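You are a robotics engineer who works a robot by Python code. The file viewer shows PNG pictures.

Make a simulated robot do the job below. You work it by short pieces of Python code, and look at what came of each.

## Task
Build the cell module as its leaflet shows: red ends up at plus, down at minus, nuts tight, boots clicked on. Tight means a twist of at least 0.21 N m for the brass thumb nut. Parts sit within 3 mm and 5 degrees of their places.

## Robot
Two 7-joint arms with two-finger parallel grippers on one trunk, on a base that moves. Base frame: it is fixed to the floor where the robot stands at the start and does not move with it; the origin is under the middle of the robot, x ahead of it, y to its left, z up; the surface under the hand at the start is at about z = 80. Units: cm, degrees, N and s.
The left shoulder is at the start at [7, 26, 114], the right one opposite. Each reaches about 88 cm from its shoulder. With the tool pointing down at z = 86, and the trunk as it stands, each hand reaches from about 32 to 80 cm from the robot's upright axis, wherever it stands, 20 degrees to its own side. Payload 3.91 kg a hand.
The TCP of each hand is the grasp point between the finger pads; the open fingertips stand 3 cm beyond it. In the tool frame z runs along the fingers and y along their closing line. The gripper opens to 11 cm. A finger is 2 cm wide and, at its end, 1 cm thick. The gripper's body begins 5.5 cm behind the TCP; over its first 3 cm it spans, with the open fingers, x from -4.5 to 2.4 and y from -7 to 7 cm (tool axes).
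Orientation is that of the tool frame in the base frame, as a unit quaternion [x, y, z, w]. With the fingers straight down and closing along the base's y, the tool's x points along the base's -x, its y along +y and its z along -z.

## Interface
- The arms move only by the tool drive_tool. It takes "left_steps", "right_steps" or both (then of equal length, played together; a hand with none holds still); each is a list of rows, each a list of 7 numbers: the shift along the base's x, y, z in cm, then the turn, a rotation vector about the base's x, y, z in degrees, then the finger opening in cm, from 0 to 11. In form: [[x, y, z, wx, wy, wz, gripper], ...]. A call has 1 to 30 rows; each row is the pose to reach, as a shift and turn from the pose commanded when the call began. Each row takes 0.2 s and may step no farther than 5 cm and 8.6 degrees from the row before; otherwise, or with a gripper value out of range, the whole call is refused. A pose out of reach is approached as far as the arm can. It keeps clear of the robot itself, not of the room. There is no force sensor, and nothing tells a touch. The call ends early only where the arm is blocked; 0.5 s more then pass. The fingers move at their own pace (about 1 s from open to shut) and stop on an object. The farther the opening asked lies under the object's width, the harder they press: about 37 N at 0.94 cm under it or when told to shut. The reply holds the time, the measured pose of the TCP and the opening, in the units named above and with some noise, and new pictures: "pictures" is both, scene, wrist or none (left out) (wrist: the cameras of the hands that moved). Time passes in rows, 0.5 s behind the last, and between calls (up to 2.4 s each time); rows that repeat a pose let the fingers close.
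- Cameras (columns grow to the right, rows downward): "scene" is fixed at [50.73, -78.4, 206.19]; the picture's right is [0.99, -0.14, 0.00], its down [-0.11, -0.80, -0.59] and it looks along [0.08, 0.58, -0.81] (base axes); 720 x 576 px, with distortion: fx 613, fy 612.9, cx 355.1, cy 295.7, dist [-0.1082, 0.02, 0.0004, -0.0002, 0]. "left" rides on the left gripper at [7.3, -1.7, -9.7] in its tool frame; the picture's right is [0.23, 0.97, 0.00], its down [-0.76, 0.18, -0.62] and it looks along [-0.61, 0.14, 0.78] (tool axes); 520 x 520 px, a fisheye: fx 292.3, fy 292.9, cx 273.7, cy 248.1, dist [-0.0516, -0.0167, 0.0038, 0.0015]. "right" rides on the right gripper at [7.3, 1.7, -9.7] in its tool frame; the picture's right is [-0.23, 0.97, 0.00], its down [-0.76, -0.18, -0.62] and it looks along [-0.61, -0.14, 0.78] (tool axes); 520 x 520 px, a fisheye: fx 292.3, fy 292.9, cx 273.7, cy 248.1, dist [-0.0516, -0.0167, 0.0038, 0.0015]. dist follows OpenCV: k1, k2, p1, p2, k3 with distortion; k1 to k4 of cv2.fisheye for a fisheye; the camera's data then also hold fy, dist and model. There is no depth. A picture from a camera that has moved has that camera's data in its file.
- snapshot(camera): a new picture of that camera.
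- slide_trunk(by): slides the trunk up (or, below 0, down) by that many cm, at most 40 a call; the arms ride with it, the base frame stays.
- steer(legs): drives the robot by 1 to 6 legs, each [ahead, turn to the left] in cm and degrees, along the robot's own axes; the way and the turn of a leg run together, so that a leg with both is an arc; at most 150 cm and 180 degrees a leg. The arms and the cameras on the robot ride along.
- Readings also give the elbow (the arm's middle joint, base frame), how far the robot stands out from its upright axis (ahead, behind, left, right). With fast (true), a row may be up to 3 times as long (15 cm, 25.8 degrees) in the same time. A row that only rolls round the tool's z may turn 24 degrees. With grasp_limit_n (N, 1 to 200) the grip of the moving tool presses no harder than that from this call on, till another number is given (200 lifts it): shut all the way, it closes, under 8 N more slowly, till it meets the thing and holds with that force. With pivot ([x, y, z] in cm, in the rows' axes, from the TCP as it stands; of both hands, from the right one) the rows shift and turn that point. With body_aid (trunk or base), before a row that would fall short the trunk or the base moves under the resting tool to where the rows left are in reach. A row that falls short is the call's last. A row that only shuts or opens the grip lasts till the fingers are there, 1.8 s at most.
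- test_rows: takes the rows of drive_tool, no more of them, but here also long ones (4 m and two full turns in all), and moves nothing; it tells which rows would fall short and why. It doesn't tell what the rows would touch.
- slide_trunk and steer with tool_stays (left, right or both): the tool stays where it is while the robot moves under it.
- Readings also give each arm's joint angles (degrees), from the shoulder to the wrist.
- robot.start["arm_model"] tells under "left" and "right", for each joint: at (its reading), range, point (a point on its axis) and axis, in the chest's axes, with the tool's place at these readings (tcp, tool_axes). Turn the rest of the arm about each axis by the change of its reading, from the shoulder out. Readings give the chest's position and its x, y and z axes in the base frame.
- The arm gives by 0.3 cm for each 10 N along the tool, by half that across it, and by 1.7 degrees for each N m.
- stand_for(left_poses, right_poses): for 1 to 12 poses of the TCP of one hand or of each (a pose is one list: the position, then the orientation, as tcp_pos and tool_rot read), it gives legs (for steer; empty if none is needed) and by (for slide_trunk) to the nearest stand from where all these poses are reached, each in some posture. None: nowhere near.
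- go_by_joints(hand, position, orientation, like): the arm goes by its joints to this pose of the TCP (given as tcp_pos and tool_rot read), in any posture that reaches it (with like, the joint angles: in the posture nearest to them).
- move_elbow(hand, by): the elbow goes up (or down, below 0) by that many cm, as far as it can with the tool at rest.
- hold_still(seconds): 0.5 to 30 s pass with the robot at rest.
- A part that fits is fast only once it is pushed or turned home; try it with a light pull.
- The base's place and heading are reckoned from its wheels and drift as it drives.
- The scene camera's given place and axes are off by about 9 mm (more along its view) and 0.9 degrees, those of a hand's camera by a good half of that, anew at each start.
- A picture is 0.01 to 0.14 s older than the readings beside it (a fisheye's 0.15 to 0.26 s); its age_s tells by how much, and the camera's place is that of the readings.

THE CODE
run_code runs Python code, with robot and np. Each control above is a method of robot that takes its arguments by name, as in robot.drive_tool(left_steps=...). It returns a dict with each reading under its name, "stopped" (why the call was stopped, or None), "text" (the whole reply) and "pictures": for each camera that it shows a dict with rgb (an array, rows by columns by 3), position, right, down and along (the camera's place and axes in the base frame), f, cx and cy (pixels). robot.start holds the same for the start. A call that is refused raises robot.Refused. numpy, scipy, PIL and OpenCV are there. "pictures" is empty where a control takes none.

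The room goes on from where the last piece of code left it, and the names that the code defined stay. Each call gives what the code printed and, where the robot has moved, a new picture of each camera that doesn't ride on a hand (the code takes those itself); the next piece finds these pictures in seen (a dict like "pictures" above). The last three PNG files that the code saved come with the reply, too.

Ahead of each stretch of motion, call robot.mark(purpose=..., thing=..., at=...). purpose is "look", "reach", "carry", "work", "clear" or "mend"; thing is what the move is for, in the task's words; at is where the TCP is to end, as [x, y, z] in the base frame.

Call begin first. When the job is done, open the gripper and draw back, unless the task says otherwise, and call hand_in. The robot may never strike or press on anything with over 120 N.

Request:
begin()

```text
The code runs in /workdir/runs/start0.
time_s: 0.0
left_tcp_pos: [56.73, 28.16, 108.81]
left_tool_rot: [0.002, 1.0, 0.001, -0.001]
left_grip_width: 11.02
left_joint angles: [128.5, 26.4, -120.1, 83.7, -83.6, 34.9, 140.1]
left_elbow: [35.51, 40.63, 134.72]
right_tcp_pos: [57.7, -23.88, 116.92]
right_tool_rot: [0.0, 1.0, 0.0, 0.0]
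right_grip_width: 10.98
right_joint angles: [137.1, 13.1, -131.4, 70.5, -83.6, 51.4, 132.9]
right_elbow: [34.3, -32.35, 140.04]
trunk travel left (down, up): [-65.0, 29.0]
robot x, y, heading: [-0.07, 0.01, 0.1]
stands out: [63.1, 28.4, 48.7, 40.6]
chest position: [0.03, -0.01, 114.02]
chest axes: [[1.0, 0.0, -0.0002], [0.0, 1.0, 0.0], [0.0002, 0.0, 1.0]]
at 0 s; pictures: scene
```

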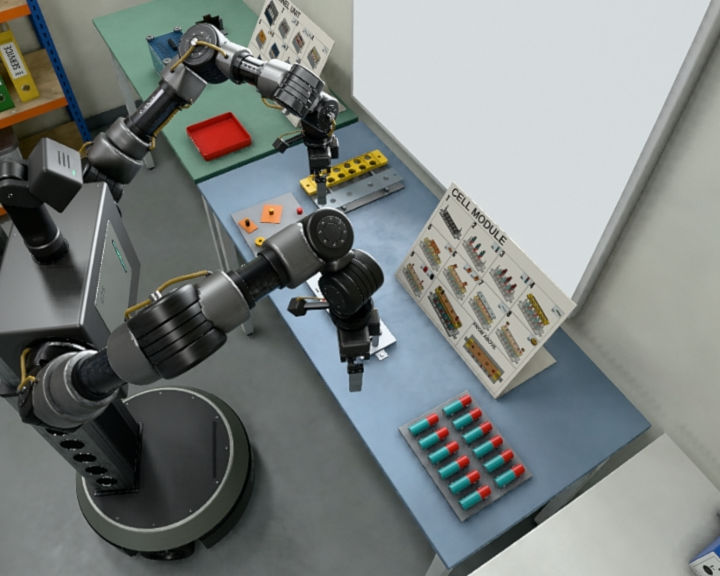

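```python
from PIL import Image
import cv2, os
print(os.getcwd())
P={}
for c in ['scene','left','right']:
    r=robot.snapshot(camera=c)
    print(r['text'])
    p=r['pictures'][c]; P[c]=p
    print({k:v for k,v in p.items() if k!='rgb'})
    im=Image.fromarray(p['rgb']); im=im.resize((im.width*2,im.height*2),Image.LANCZOS); im.save(f'{c}0.png')
print(robot.start['arm_model'])
print([m for m in dir(robot) if not m.startswith('_')])
```

```text
/workdir/runs/start0
taken
{'position': array([ 50.73, -78.4 , 206.19]), 'right': array([ 0.9905, -0.1376,  0.    ]), 'down': array([-0.1113, -0.8009, -0.5883]), 'along': array([ 0.081 ,  0.5827, -0.8086]), 'f': 613.0, 'cx': 355.1, 'cy': 295.7, 'fy': 612.9, 'dist': array([-0.1082,  0.02  ,  0.0004, -0.0002,  0.    ]), 'model': 'radial', 'age_s': 0.096}
taken
{'position': array([ 49.29,  26.45, 118.56]), 'right': array([-2.268e-01,  9.739e-01, -8.000e-04]), 'down': array([0.7622, 0.178 , 0.6224]), 'along': array([ 0.6063,  0.1406, -0.7828]), 'f': 292.3, 'cx': 273.7, 'cy': 248.1, 'fy': 292.9, 'dist': array([-0.0516, -0.0167,  0.0038,  0.0015]), 'model': 'fisheye', 'age_s': 0.175}
taken
{'position': array([ 50.42, -22.17, 126.66]), 'right': array([2.268e-01, 9.739e-01, 4.000e-04]), 'down': array([ 0.7611, -0.1776,  0.6238]), 'along': array([ 0.6076, -0.1412, -0.7815]), 'f': 292.3, 'cx': 273.7, 'cy': 248.1, 'fy': 292.9, 'dist': array([-0.0516, -0.0167,  0.0038,  0.0015]), 'model': 'fisheye', 'age_s': 0.181}
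{'left': {'at': [128.52, 26.37, -120.11, 83.71, -83.65, 34.86, 140.09], 'range': [[-66.0, 170.0], [-23.0, 147.0], [-147.0, 147.0], [2.0, 144.0], [-84.0, 84.0], [-115.0, 115.0], [-172.0, 172.0]], 'point': [[6.98, 18.77, 0.01], [6.98, 26.01, 0.01], [14.93, 31.05, 6.35], [35.4, 40.41, 20.65], [53.28, 25.3, 20.31], [56.68, 28.14, 13.95], [56.67, 28.14, 8.45]], 'axis': [[0.0, -1.0, 0.0], [-0.6229, 0.0, 0.7823], [-0.7009, -0.4441, -0.5581], [0.3645, 0.4495, -0.8155], [-0.6295, -0.5264, -0.5715], [-0.6417, 0.767, 0.0003], [0.0003, -0.0001, 1.0]], 'slides': [False, False, False, False, False, False, False], 'tcp': [56.67, 28.15, -5.05], 'tool_axes': [[-1.0, -0.0002, 0.0003], [-0.0002, 1.0, 0.0001], [-0.0003, 0.0001, -1.0]]}, 'right': {'at': [137.06, 13.08, -131.42, 70.46, -83.65, 51.37, 132.85], 'range': [[-66.0, 170.0], [-23.0, 147.0], [-147.0, 147.0], [2.0, 144.0], [-84.0, 84.0], [-115.0, 115.0], [-172.0, 172.0]], 'point': [[6.98, -18.78, 0.01], [6.98, -26.02, 0.01], [14.51, -28.59, 8.1], [33.94, -32.32, 25.98], [53.53, -19.52, 26.81], [57.65, -23.96, 21.97], [57.65, -23.96, 16.47]], 'axis': [[0.0, -1.0, 0.0], [0.7322, 0.0, -0.681], [0.6634, -0.2264, 0.7132], [-0.4471, 0.6444, 0.6204], [0.4245, -0.4577, 0.7813], [0.7331, 0.6801, 0.0002], [0.0002, 0.0001, -1.0]], 'slides': [False, False, False, False, False, False, False], 'tcp': [57.65, -23.96, 2.97], 'tool_axes': [[-1.0, 0.0, -0.0002], [0.0, 1.0, 0.0001], [0.0002, 0.0001, -1.0]]}}
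['Refused', 'start']
at 0 s; pictures: scene0.png, left0.png, right0.png
```

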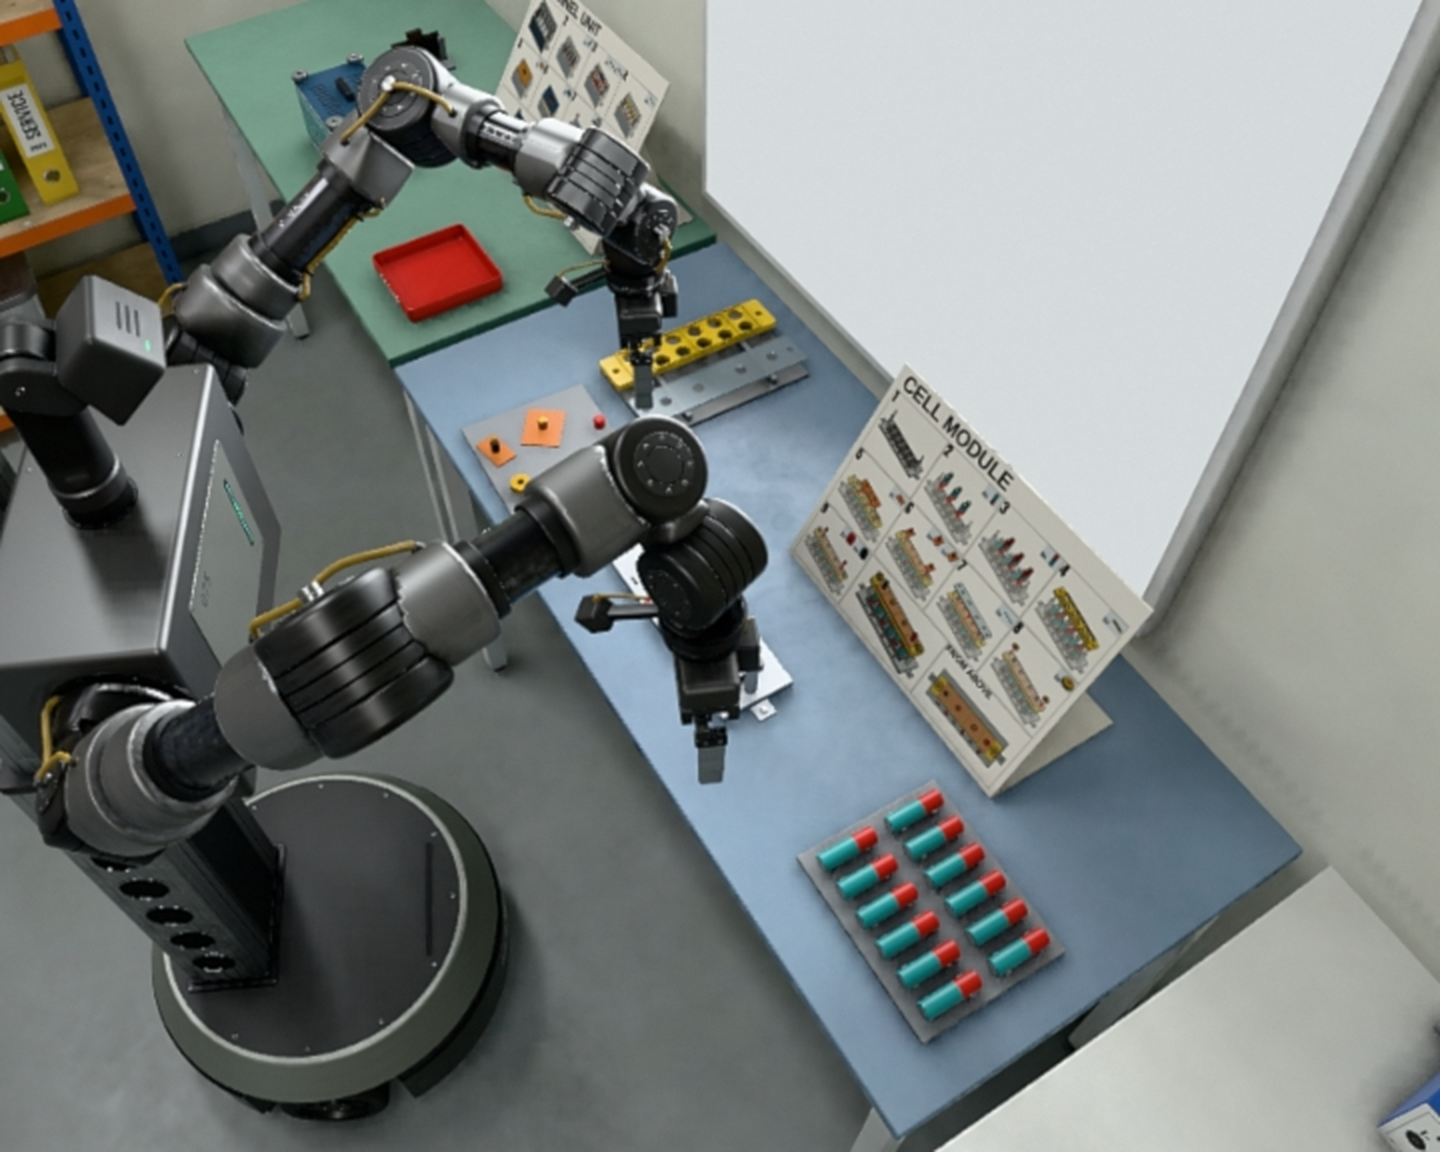

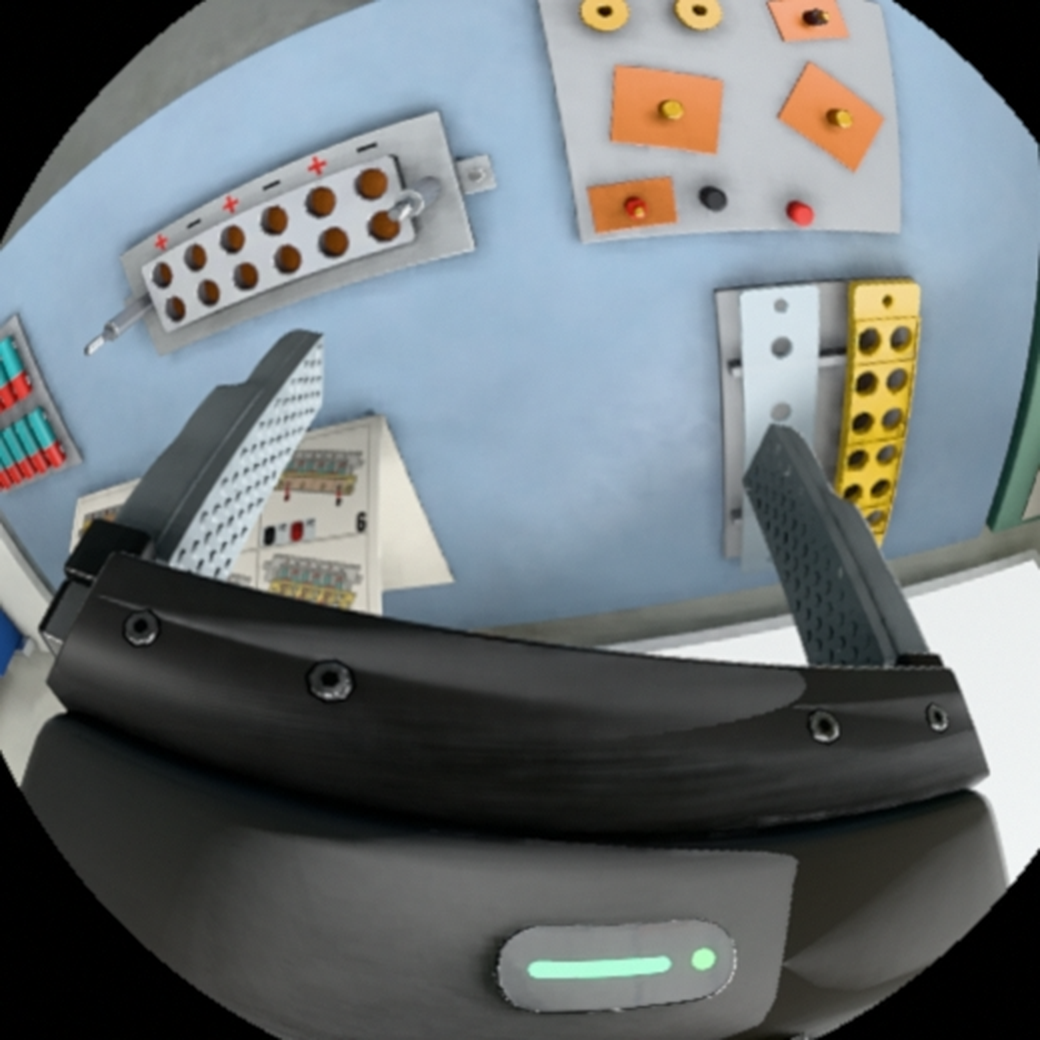

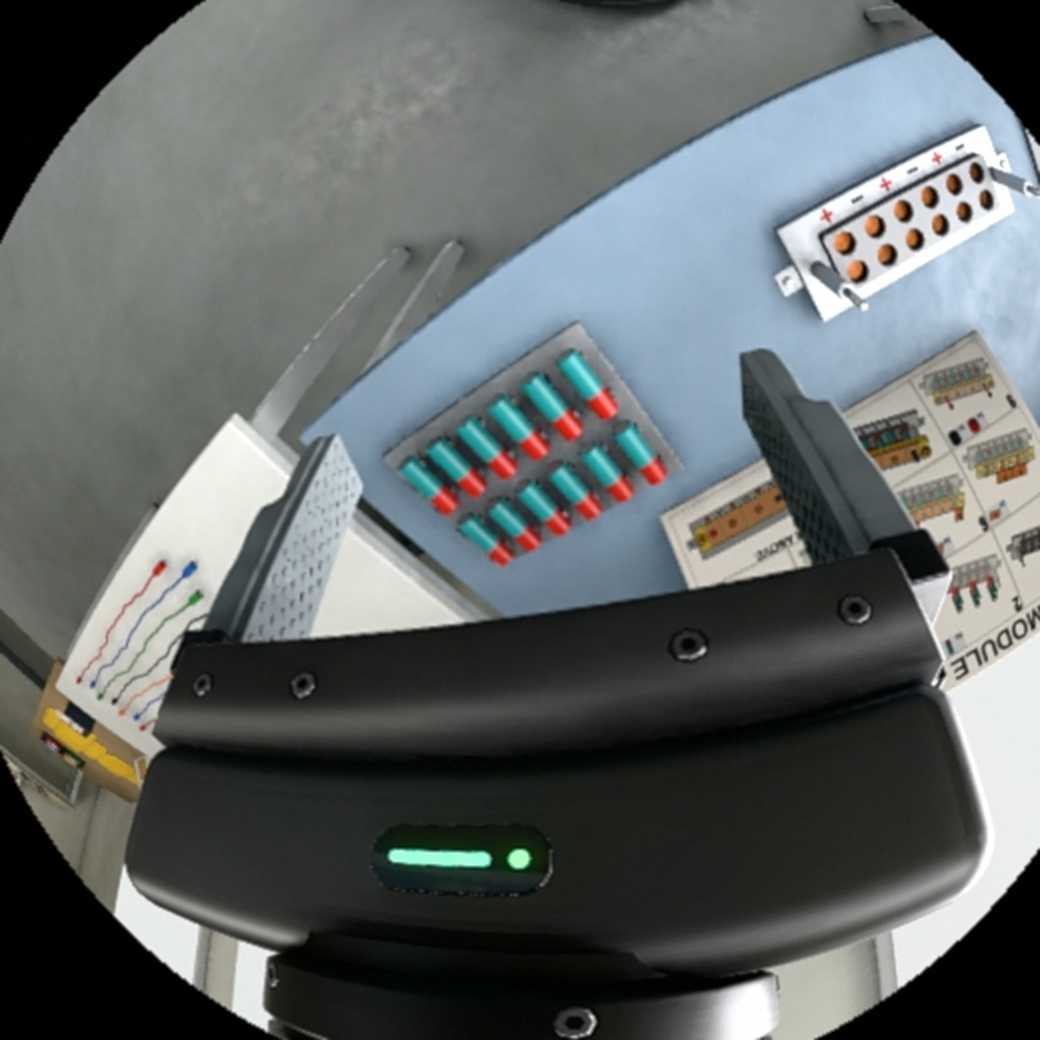

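```python
from scipy.spatial.transform import Rotation as Rot
def camR(p):
    R=np.array([p['right'],p['down'],p['along']],float)
    u,s,vt=np.linalg.svd(R); return u@vt
def proj(p,X):
    X=np.asarray(X,float); sh=X.shape[:-1]; X=X.reshape(-1,3)
    c=(X-np.asarray(p['position']))@camR(p).T
    d=p['dist']
    if p['model']=='fisheye':
        r=np.hypot(c[:,0],c[:,1])+1e-12; th=np.arctan2(r,c[:,2])
        td=th*(1+d[0]*th**2+d[1]*th**4+d[2]*th**6+d[3]*th**8)
        u=p['f']*td*c[:,0]/r+p['cx']; v=p['fy']*td*c[:,1]/r+p['cy']
    else:
        x=c[:,0]/c[:,2]; y=c[:,1]/c[:,2]; r2=x*x+y*y
        k=1+d[0]*r2+d[1]*r2**2+d[4]*r2**3
        u=p['f']*(x*k+2*d[2]*x*y+d[3]*(r2+2*x*x))+p['cx']; v=p['fy']*(y*k+d[2]*(r2+2*y*y)+2*d[3]*x*y)+p['cy']
    return np.stack([u,v],-1).reshape(*sh,2)
def ray(p,uv):
    uv=np.asarray(uv,float); sh=uv.shape[:-1]; uv=uv.reshape(-1,2); d=p['dist']
    x=(uv[:,0]-p['cx'])/p['f']; y=(uv[:,1]-p['cy'])/p['fy']
    if p['model']=='fisheye':
        td=np.hypot(x,y)+1e-12; th=td.copy()
        for i in range(20):
            f=th*(1+d[0]*th**2+d[1]*th**4+d[2]*th**6+d[3]*th**8)-td
            df=1+3*d[0]*th**2+5*d[1]*th**4+7*d[2]*th**6+9*d[3]*th**8
            th-=f/df
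        c=np.stack([np.sin(th)*x/td,np.sin(th)*y/td,np.cos(th)],-1)
    else:
        x0,y0=x.copy(),y.copy()
        for i in range(30):
            r2=x*x+y*y;k=1+d[0]*r2+d[1]*r2**2+d[4]*r2**3
            x,y=(x0-2*d[2]*x*y-d[3]*(r2+2*x*x))/k,(y0-d[2]*(r2+2*y*y)-2*d[3]*x*y)/k
        c=np.stack([x,y,np.ones_like(x)],-1); c/=np.linalg.norm(c,axis=1)[:,None]
    return (c@camR(p)).reshape(*sh,3)
def onz(p,uv,z):
    d=ray(p,uv); o=np.asarray(p['position']); t=(z-o[2])/d[...,2]
    return o+d*t[...,None]
def tri(obs):
    A=np.zeros((3,3));b=np.zeros(3)
    for p,uv in obs:
        d=ray(p,uv);M=np.eye(3)-np.outer(d,d);A+=M;b+=M@np.asarray(p['position'])
    X=np.linalg.solve(A,b)
    return X,[np.round(proj(p,X)-np.array(uv),2) for p,uv in obs]
def snap(c,n=1):
    ps=[robot.snapshot(camera=c)['pictures'][c] for i in range(n)]
    p=dict(ps[-1]); p['rgb']=np.mean([q['rgb'].astype(np.float32) for q in ps],0)
    for k in ['position','right','down','along']: p[k]=np.mean([q[k] for q in ps],0)
    return p
def save(a,name): Image.fromarray(np.clip(a,0,255).astype(np.uint8)).save(name)
def planeview(p,O,U,V,w,h,s):
    # O top-left, U right, V down ; s px per cm
    j,i=np.meshgrid(np.arange(int(w*s))/s,np.arange(int(h*s))/s)
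    X=np.asarray(O,float)+j[...,None]*np.asarray(U,float)+i[...,None]*np.asarray(V,float)
    uv=proj(p,X).astype(np.float32)
    return cv2.remap(p['rgb'].astype(np.float32),uv[...,0],uv[...,1],cv2.INTER_CUBIC)
def crop(p,x0,y0,x1,y1,s,name,grid=10):
    a=p['rgb'].astype(np.float32)
    j,i=np.meshgrid(np.arange(int((x1-x0)*s))/s+x0,np.arange(int((y1-y0)*s))/s+y0)
    b=np.clip(cv2.remap(a,j.astype(np.float32),i.astype(np.float32),cv2.INTER_CUBIC),0,255).astype(np.uint8).copy()
    if grid:
        for x in range(int(np.ceil(x0/grid))*grid,int(x1),grid):
            X=int(round((x-x0)*s)); cv2.line(b,(X,0),(X,8),(255,255,0),1); cv2.putText(b,str(x),(X+2,20),0,0.35,(255,255,0),1)
        for y in range(int(np.ceil(y0/grid))*grid,int(y1),grid):
            Y=int(round((y-y0)*s)); cv2.line(b,(0,Y),(8,Y),(255,255,0),1); cv2.putText(b,str(y),(10,Y+4),0,0.35,(255,255,0),1)
    if name: save(b,name)
    return b
S0=snap('scene',16); L0=snap('left',12); R0=snap('right',12)
src=np.float32([[453,182],[576.5,304],[497,398],[395,275]])
dst=np.float32([[0,0],[1400,0],[1400,1000],[0,1000]])
H=cv2.getPerspectiveTransform(src,dst)
a=cv2.warpPerspective(S0['rgb'],H,(1400,1000),flags=cv2.INTER_LANCZOS4)
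a=a+0.8*(a-cv2.GaussianBlur(a,(0,0),8))
save(a,'leaf.png')
crop(L0,30,0,470,300,3,'a.png',20)
crop(R0,320,50,520,360,4,'b.png',20)
```

```text
at 0 s; pictures: leaf.png, a.png, b.png
```

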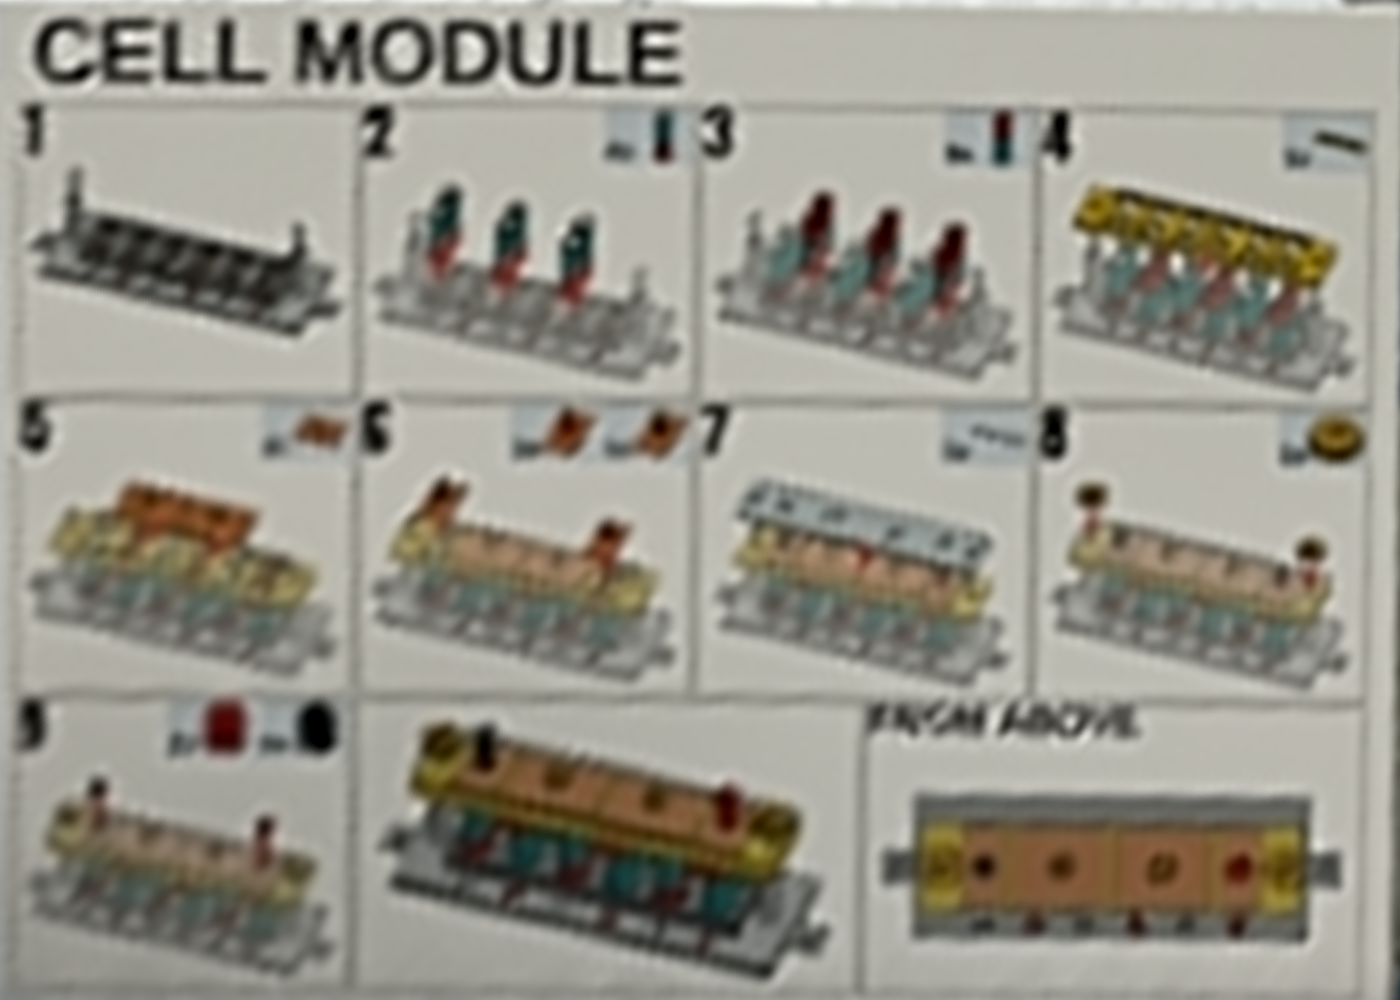

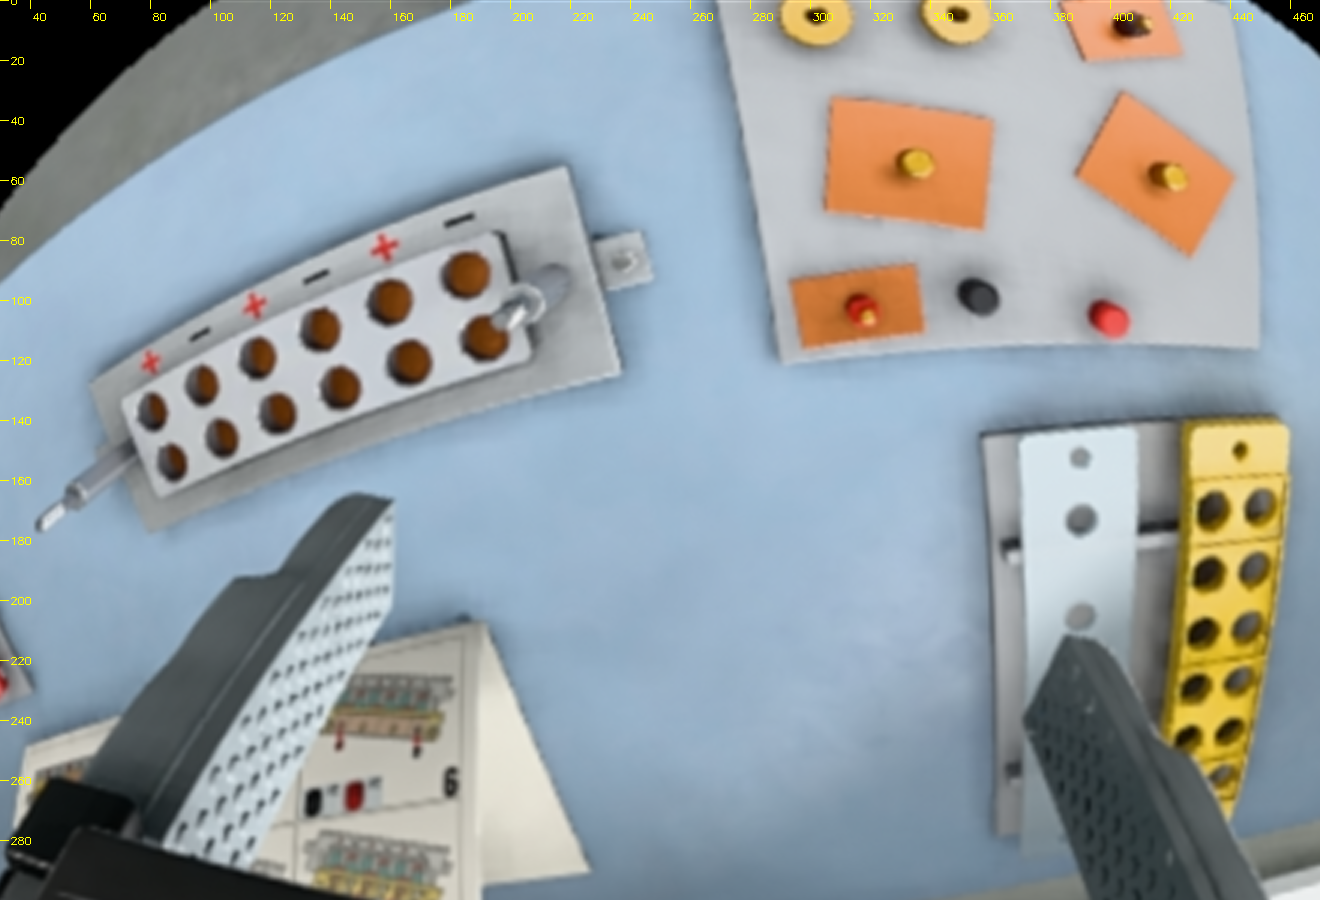

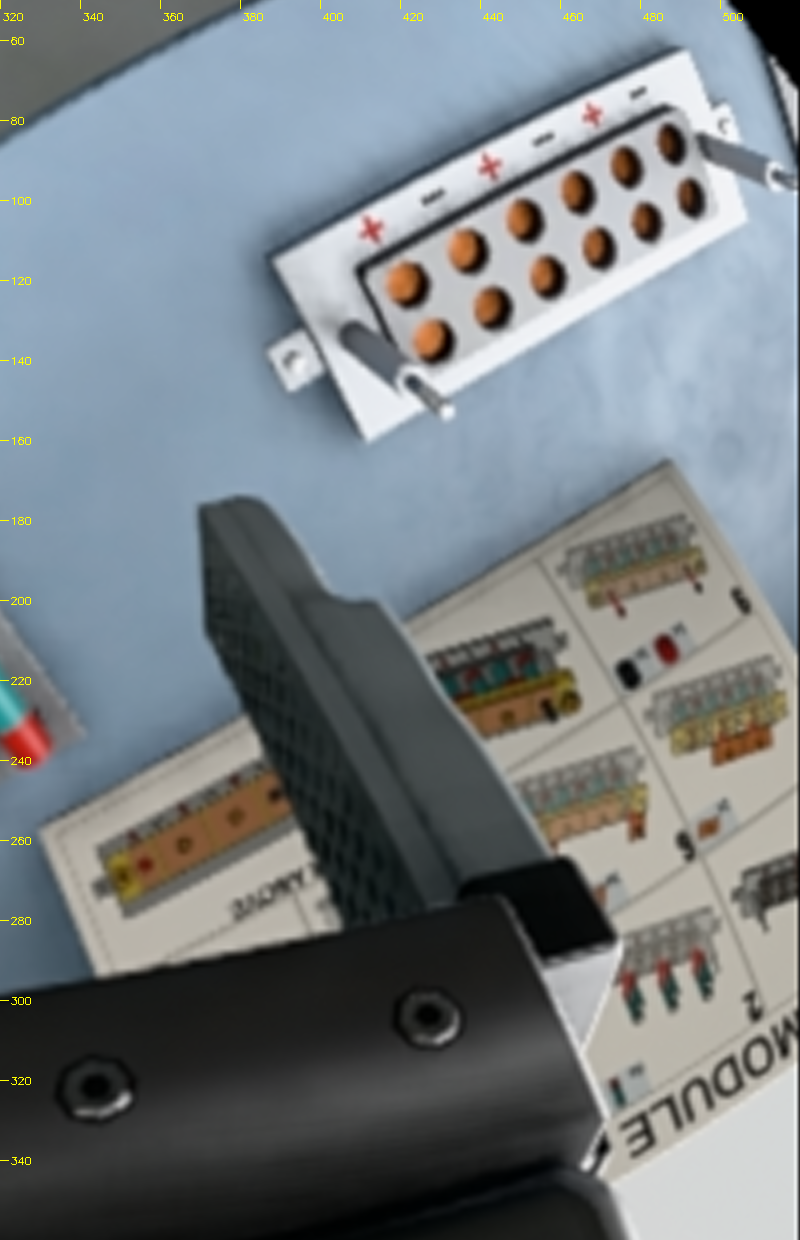

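```python
def top(p,x0,x1,y0,y1,z,s,name,grid=5):
    # up = +x, left = +y
    a=planeview(p,[x1,y1,z],[0,-1,0],[-1,0,0],y1-y0,x1-x0,s)
    b=np.clip(a,0,255).astype(np.uint8).copy()
    if grid:
        for x in np.arange(np.ceil(x0/grid)*grid,x1,grid):
            Y=int(round((x1-x)*s)); cv2.putText(b,f'{x:g}',(10,Y+4),0,0.4,(255,255,0),1); cv2.line(b,(0,Y),(8,Y),(255,255,0),1)
            for y in np.arange(np.ceil(y0/grid)*grid,y1,grid):
                X=int(round((y1-y)*s)); cv2.circle(b,(X,Y),1,(255,0,255),-1)
        for y in np.arange(np.ceil(y0/grid)*grid,y1,grid):
            X=int(round((y1-y)*s)); cv2.putText(b,f'{y:g}',(X-8,20),0,0.4,(255,255,0),1); cv2.line(b,(X,0),(X,8),(255,255,0),1)
    if name: save(b,name)
    return b
top(S0,30,110,-60,75,80,10,'a.png')
top(L0,30,110,-60,75,80,10,'b.png')
top(R0,30,110,-60,75,80,10,'c.png')
```

```text
at 0 s; pictures: a.png, b.png, c.png
```

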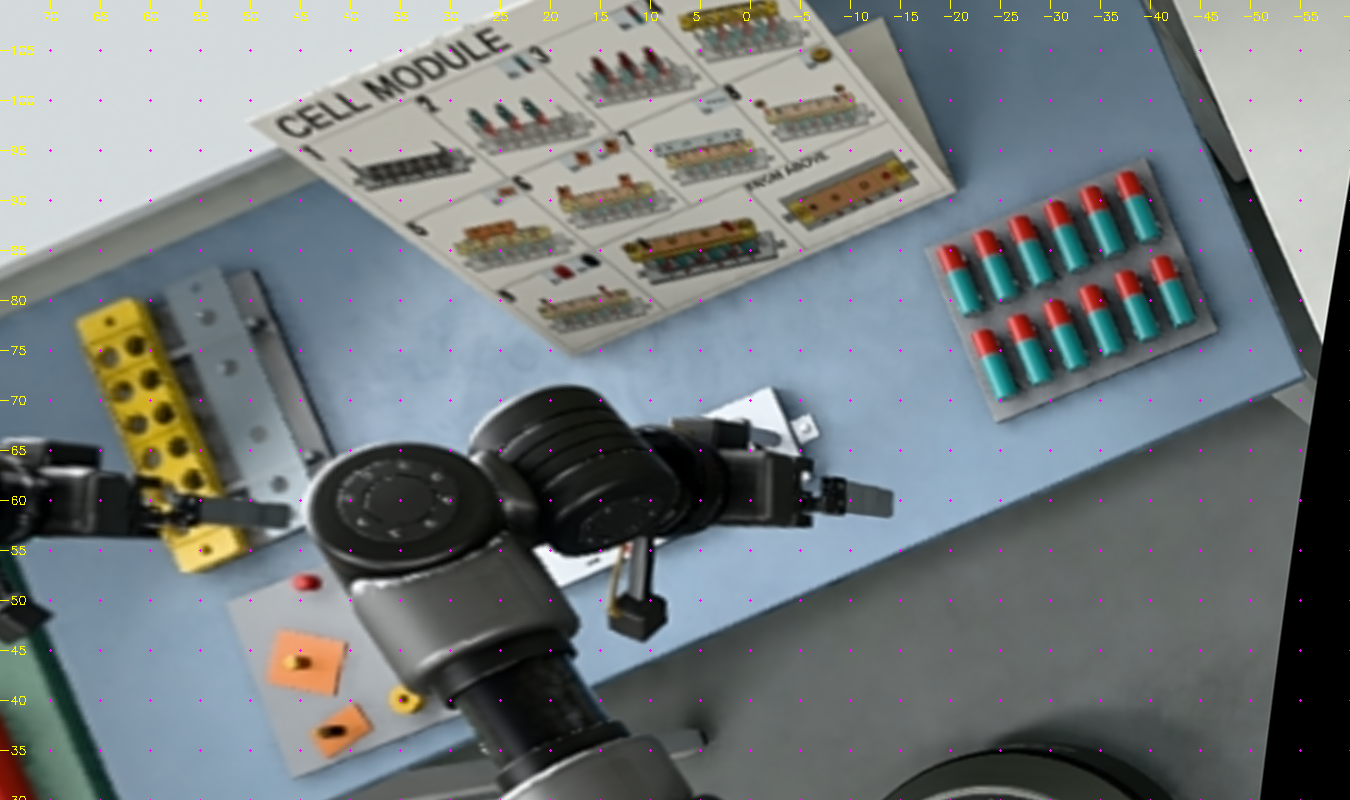

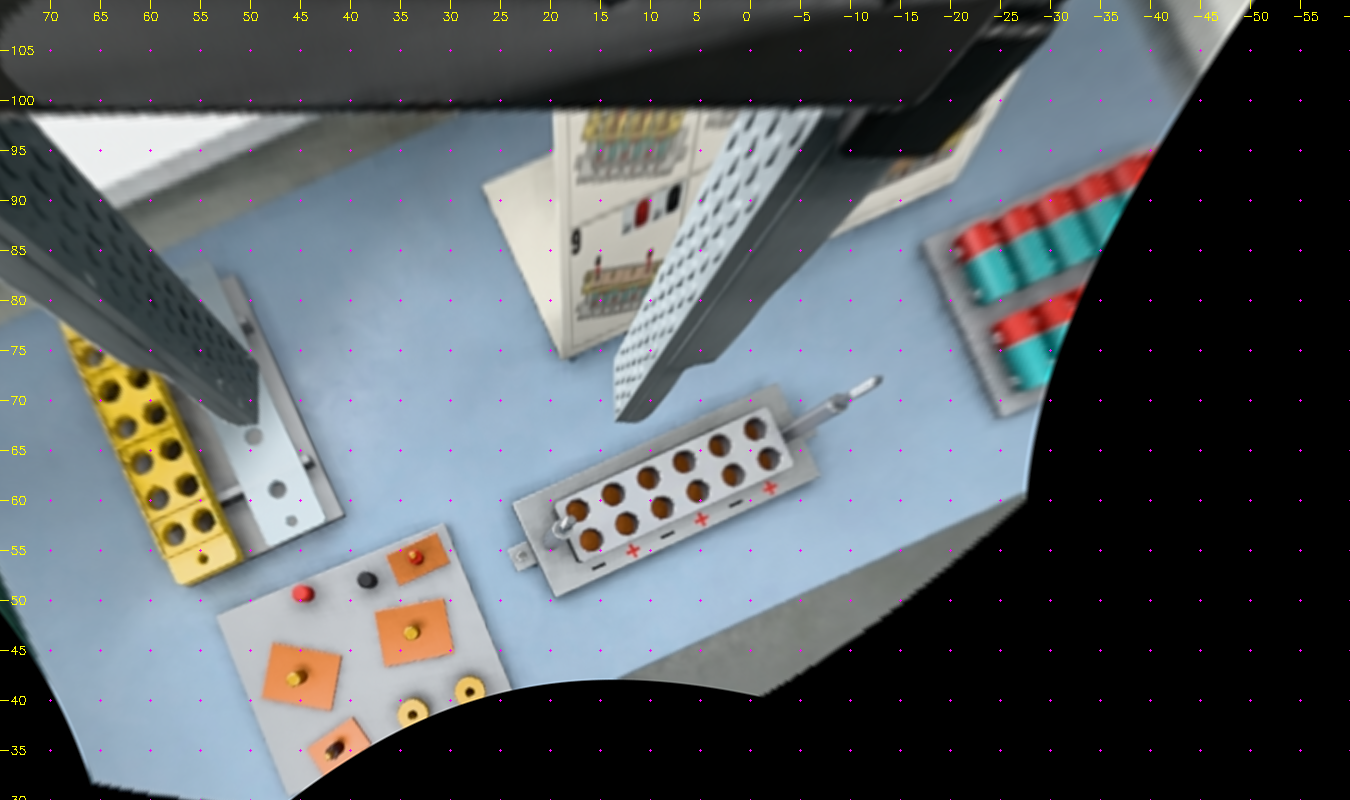

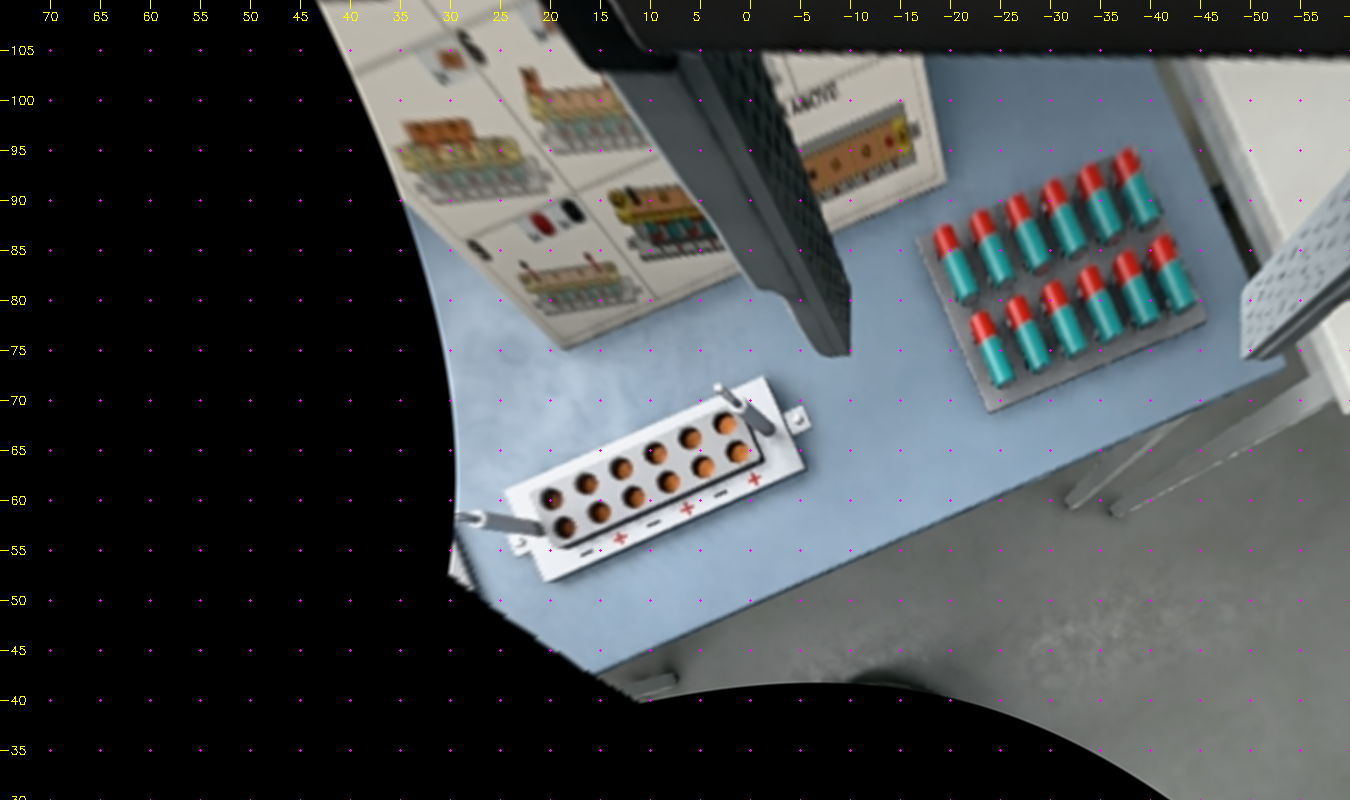

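```python
crop(L0,30,40,260,190,6,'a.png',10)
crop(R0,370,50,520,170,8,'b.png',10)
crop(R0,180,150,350,295,8,'c.png',10)
r=robot.snapshot(camera='right'); print(r.keys())
```

```text
dict_keys(['stopped', 'text', 'taken', 'pictures'])
at 0 s; pictures: a.png, b.png, c.png
```

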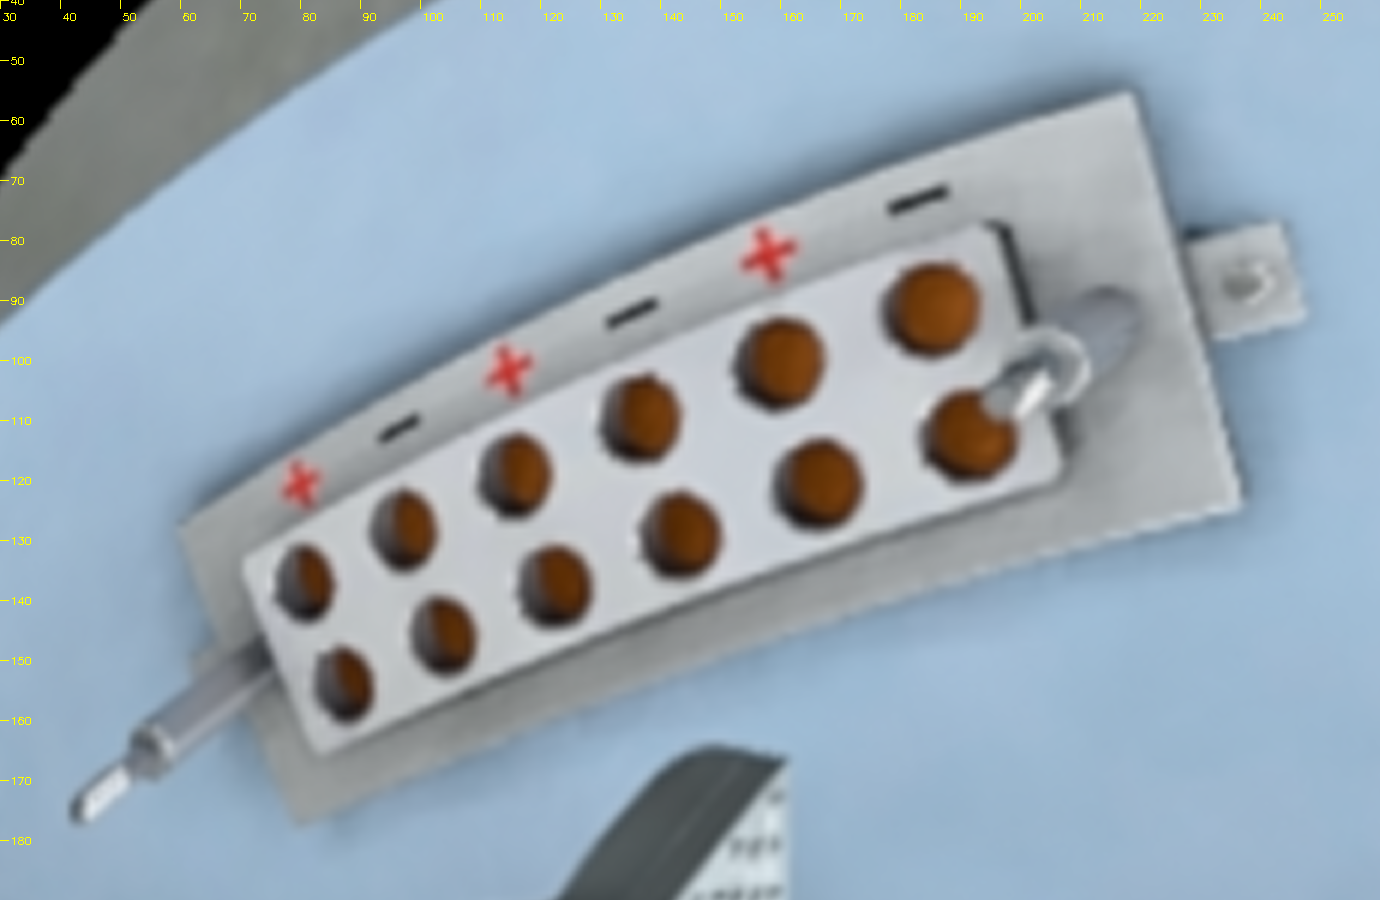

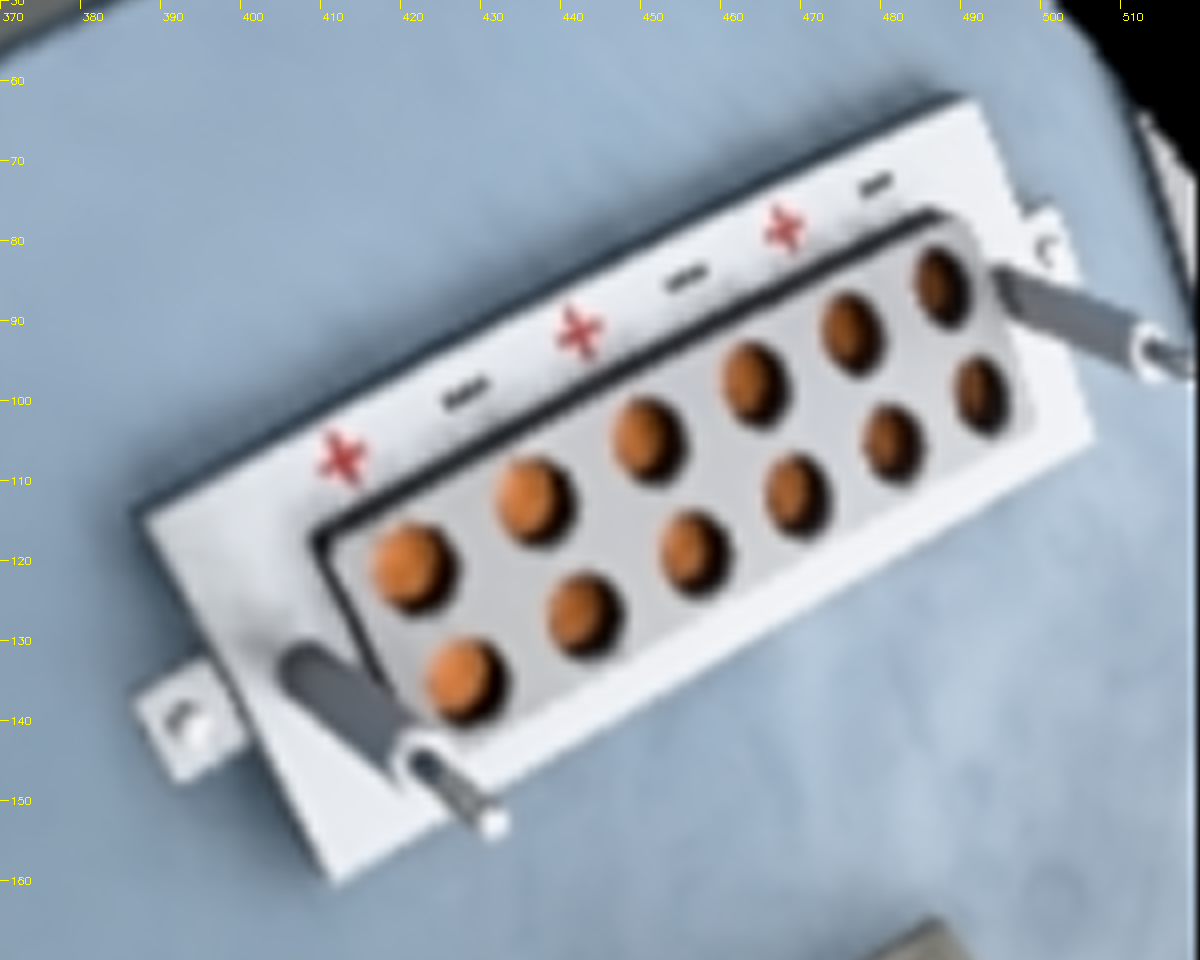

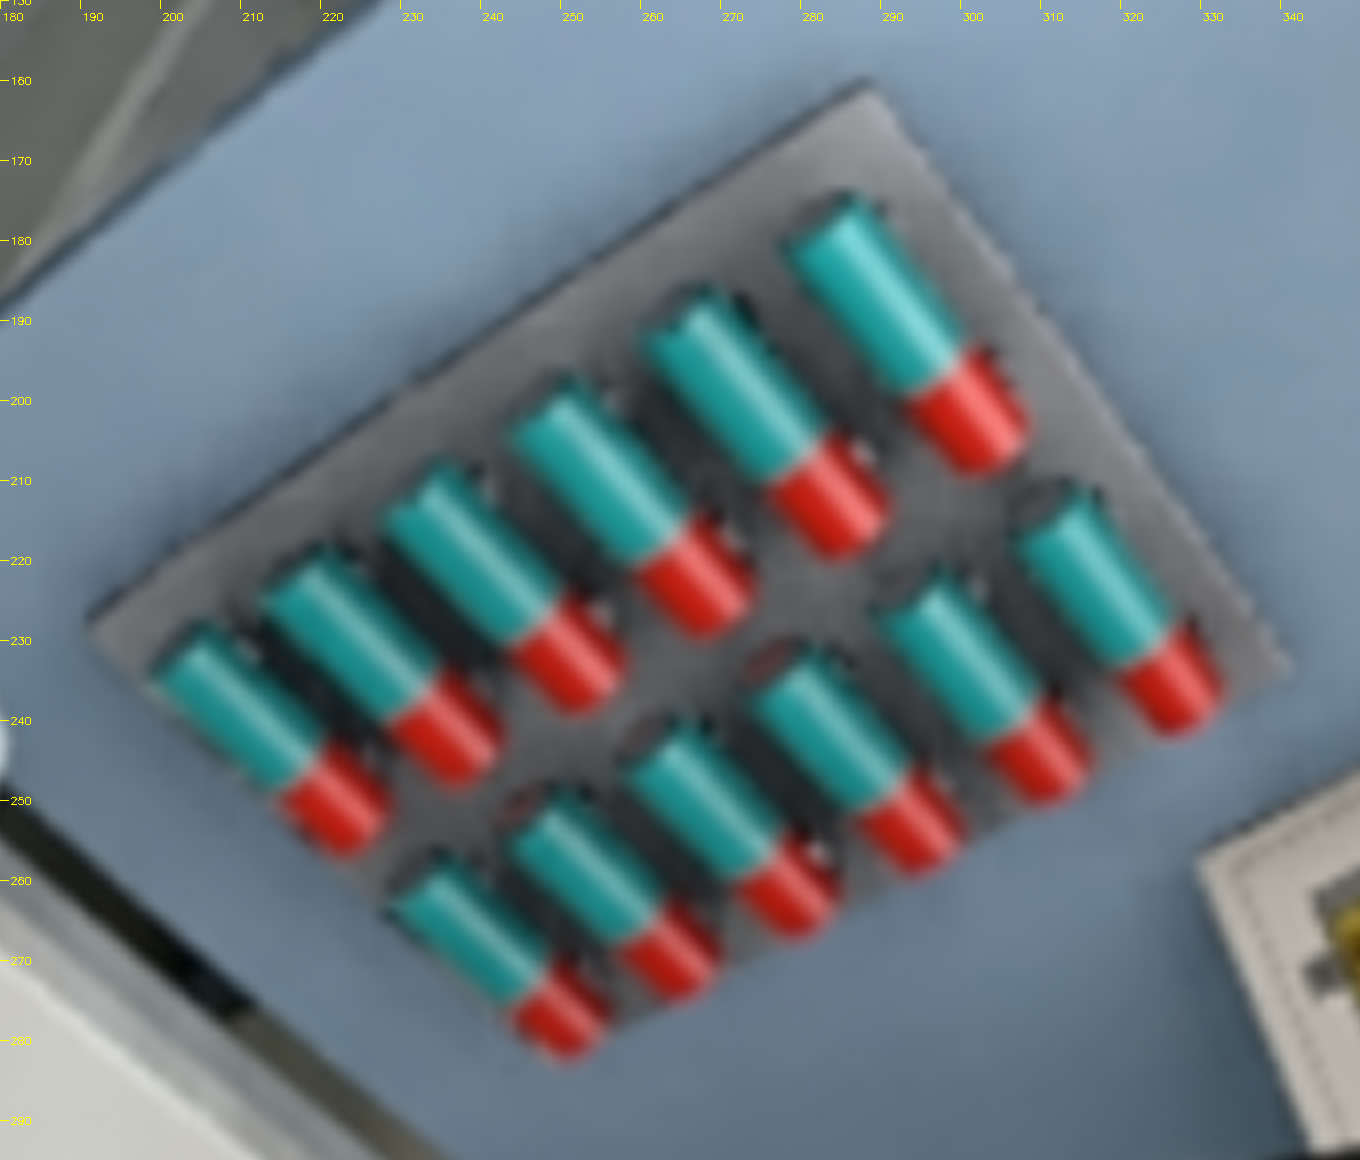

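```python
def c2(x0,y0,s): return lambda u,v:(x0+u/s,y0+v/s)
fl=c2(30,40,6); fr=c2(370,50,8)
# sockets near row from plus end (right) to minus end(left)
Ln=[(305,583),(404,530),(515,476),(640,419),(779,364),(931,310)]
Lf=[(344,684),(443,636),(555,586),(681,535),(818,484),(969,436)]
Rn=[(416,569),(537,502),(651,441),(756,385),(854,334),(943,287)]
Rf=[(467,682),(586,615),(697,554),(799,495),(895,444),(982,395)]
HO=[]
for l,r in zip(Ln+Lf,Rn+Rf):
    X,e=tri([(L0,fl(*l)),(R0,fr(*r))]); HO.append(X); print(X.round(2),e)
HO=np.array(HO)
print(np.linalg.norm(np.diff(HO[:6],axis=0),axis=1),np.linalg.norm(HO[:6]-HO[6:],axis=1))
d=HO[5]-HO[0]+HO[11]-HO[6]; print(np.degrees(np.arctan2(-d[0],d[1])))
for n,l,r in [('plus0',(300,484),(342,457)),('plus4',(768,255),(784,229)),('posttop',(81,812),(493,823)),('shoulder',(149,751),(423,762)),('sh2',(1052,367),(1152,352)),('corner',(1131,92),(975,97)),('corner2',(1242,509),(1095,437)),('tab',(1247,281),(1050,250))]:
    X,e=tri([(L0,fl(*l)),(R0,fr(*r))]); print(n,X.round(2),e)
crop(S0,390,380,540,530,8,'a.png',10)
crop(S0,220,140,420,260,7,'b.png',10)
crop(S0,300,290,420,400,9,'c.png',10)
```

```text
[ 6.363e+01 -5.000e-02  8.249e+01] [array([-0.3 ,  2.69]), array([-0.6 , -2.38])]
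[62.17  3.24 82.42] [array([-0.37,  3.06]), array([-0.63, -2.57])]
[60.72  6.55 82.39] [array([-0.46,  3.43]), array([-0.63, -2.73])]
[59.25  9.85 82.32] [array([-0.58,  3.93]), array([-0.65, -2.96])]
[57.78 13.19 82.28] [array([-0.7 ,  4.27]), array([-0.63, -3.05])]
[56.29 16.52 82.22] [array([-0.83,  4.58]), array([-0.6 , -3.11])]
[66.39  1.17 82.41] [array([-0.25,  2.37]), array([-0.54, -2.07])]
[64.92  4.48 82.38] [array([-0.31,  2.76]), array([-0.58, -2.28])]
[63.47  7.79 82.33] [array([-0.41,  3.27]), array([-0.62, -2.57])]
[61.99 11.13 82.22] [array([-0.48,  3.55]), array([-0.62, -2.64])]
[60.52 14.44 82.22] [array([-0.62,  4.1 ]), array([-0.64, -2.9 ])]
[59.05 17.79 82.15] [array([-0.71,  4.28]), array([-0.6 , -2.88])]
[3.60298628 3.61008716 3.62182357 3.646769   3.64530977] [3.02061288 3.01116861 3.01483447 3.02447912 3.0139797  3.03691262]
23.8622991875431
plus0 [61.31 -1.1  81.29] [array([-0.33,  2.76]), array([-0.61, -2.49])]
plus4 [55.45 12.11 81.07] [array([-0.76,  4.33]), array([-0.61, -3.16])]
posttop [66.41 -2.41 90.15] [array([-0.2 ,  2.25]), array([-0.57, -2.08])]
shoulder [66.31 -2.4  87.11] [array([-0.21,  2.24]), array([-0.56, -2.06])]
sh2 [56.4  20.24 86.65] [array([-0.99,  5.4 ]), array([-0.61, -3.3 ])]
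corner [51.04 19.65 80.99] [array([-1.16,  4.99]), array([-0.48, -3.28])]
corner2 [60.18 23.87 80.61] [array([-0.7 ,  4.01]), array([-0.54, -2.59])]
tab [55.06 22.88 80.09] [array([-0.97,  4.57]), array([-0.51, -2.95])]
at 0 s; pictures: a.png, b.png, c.png
```

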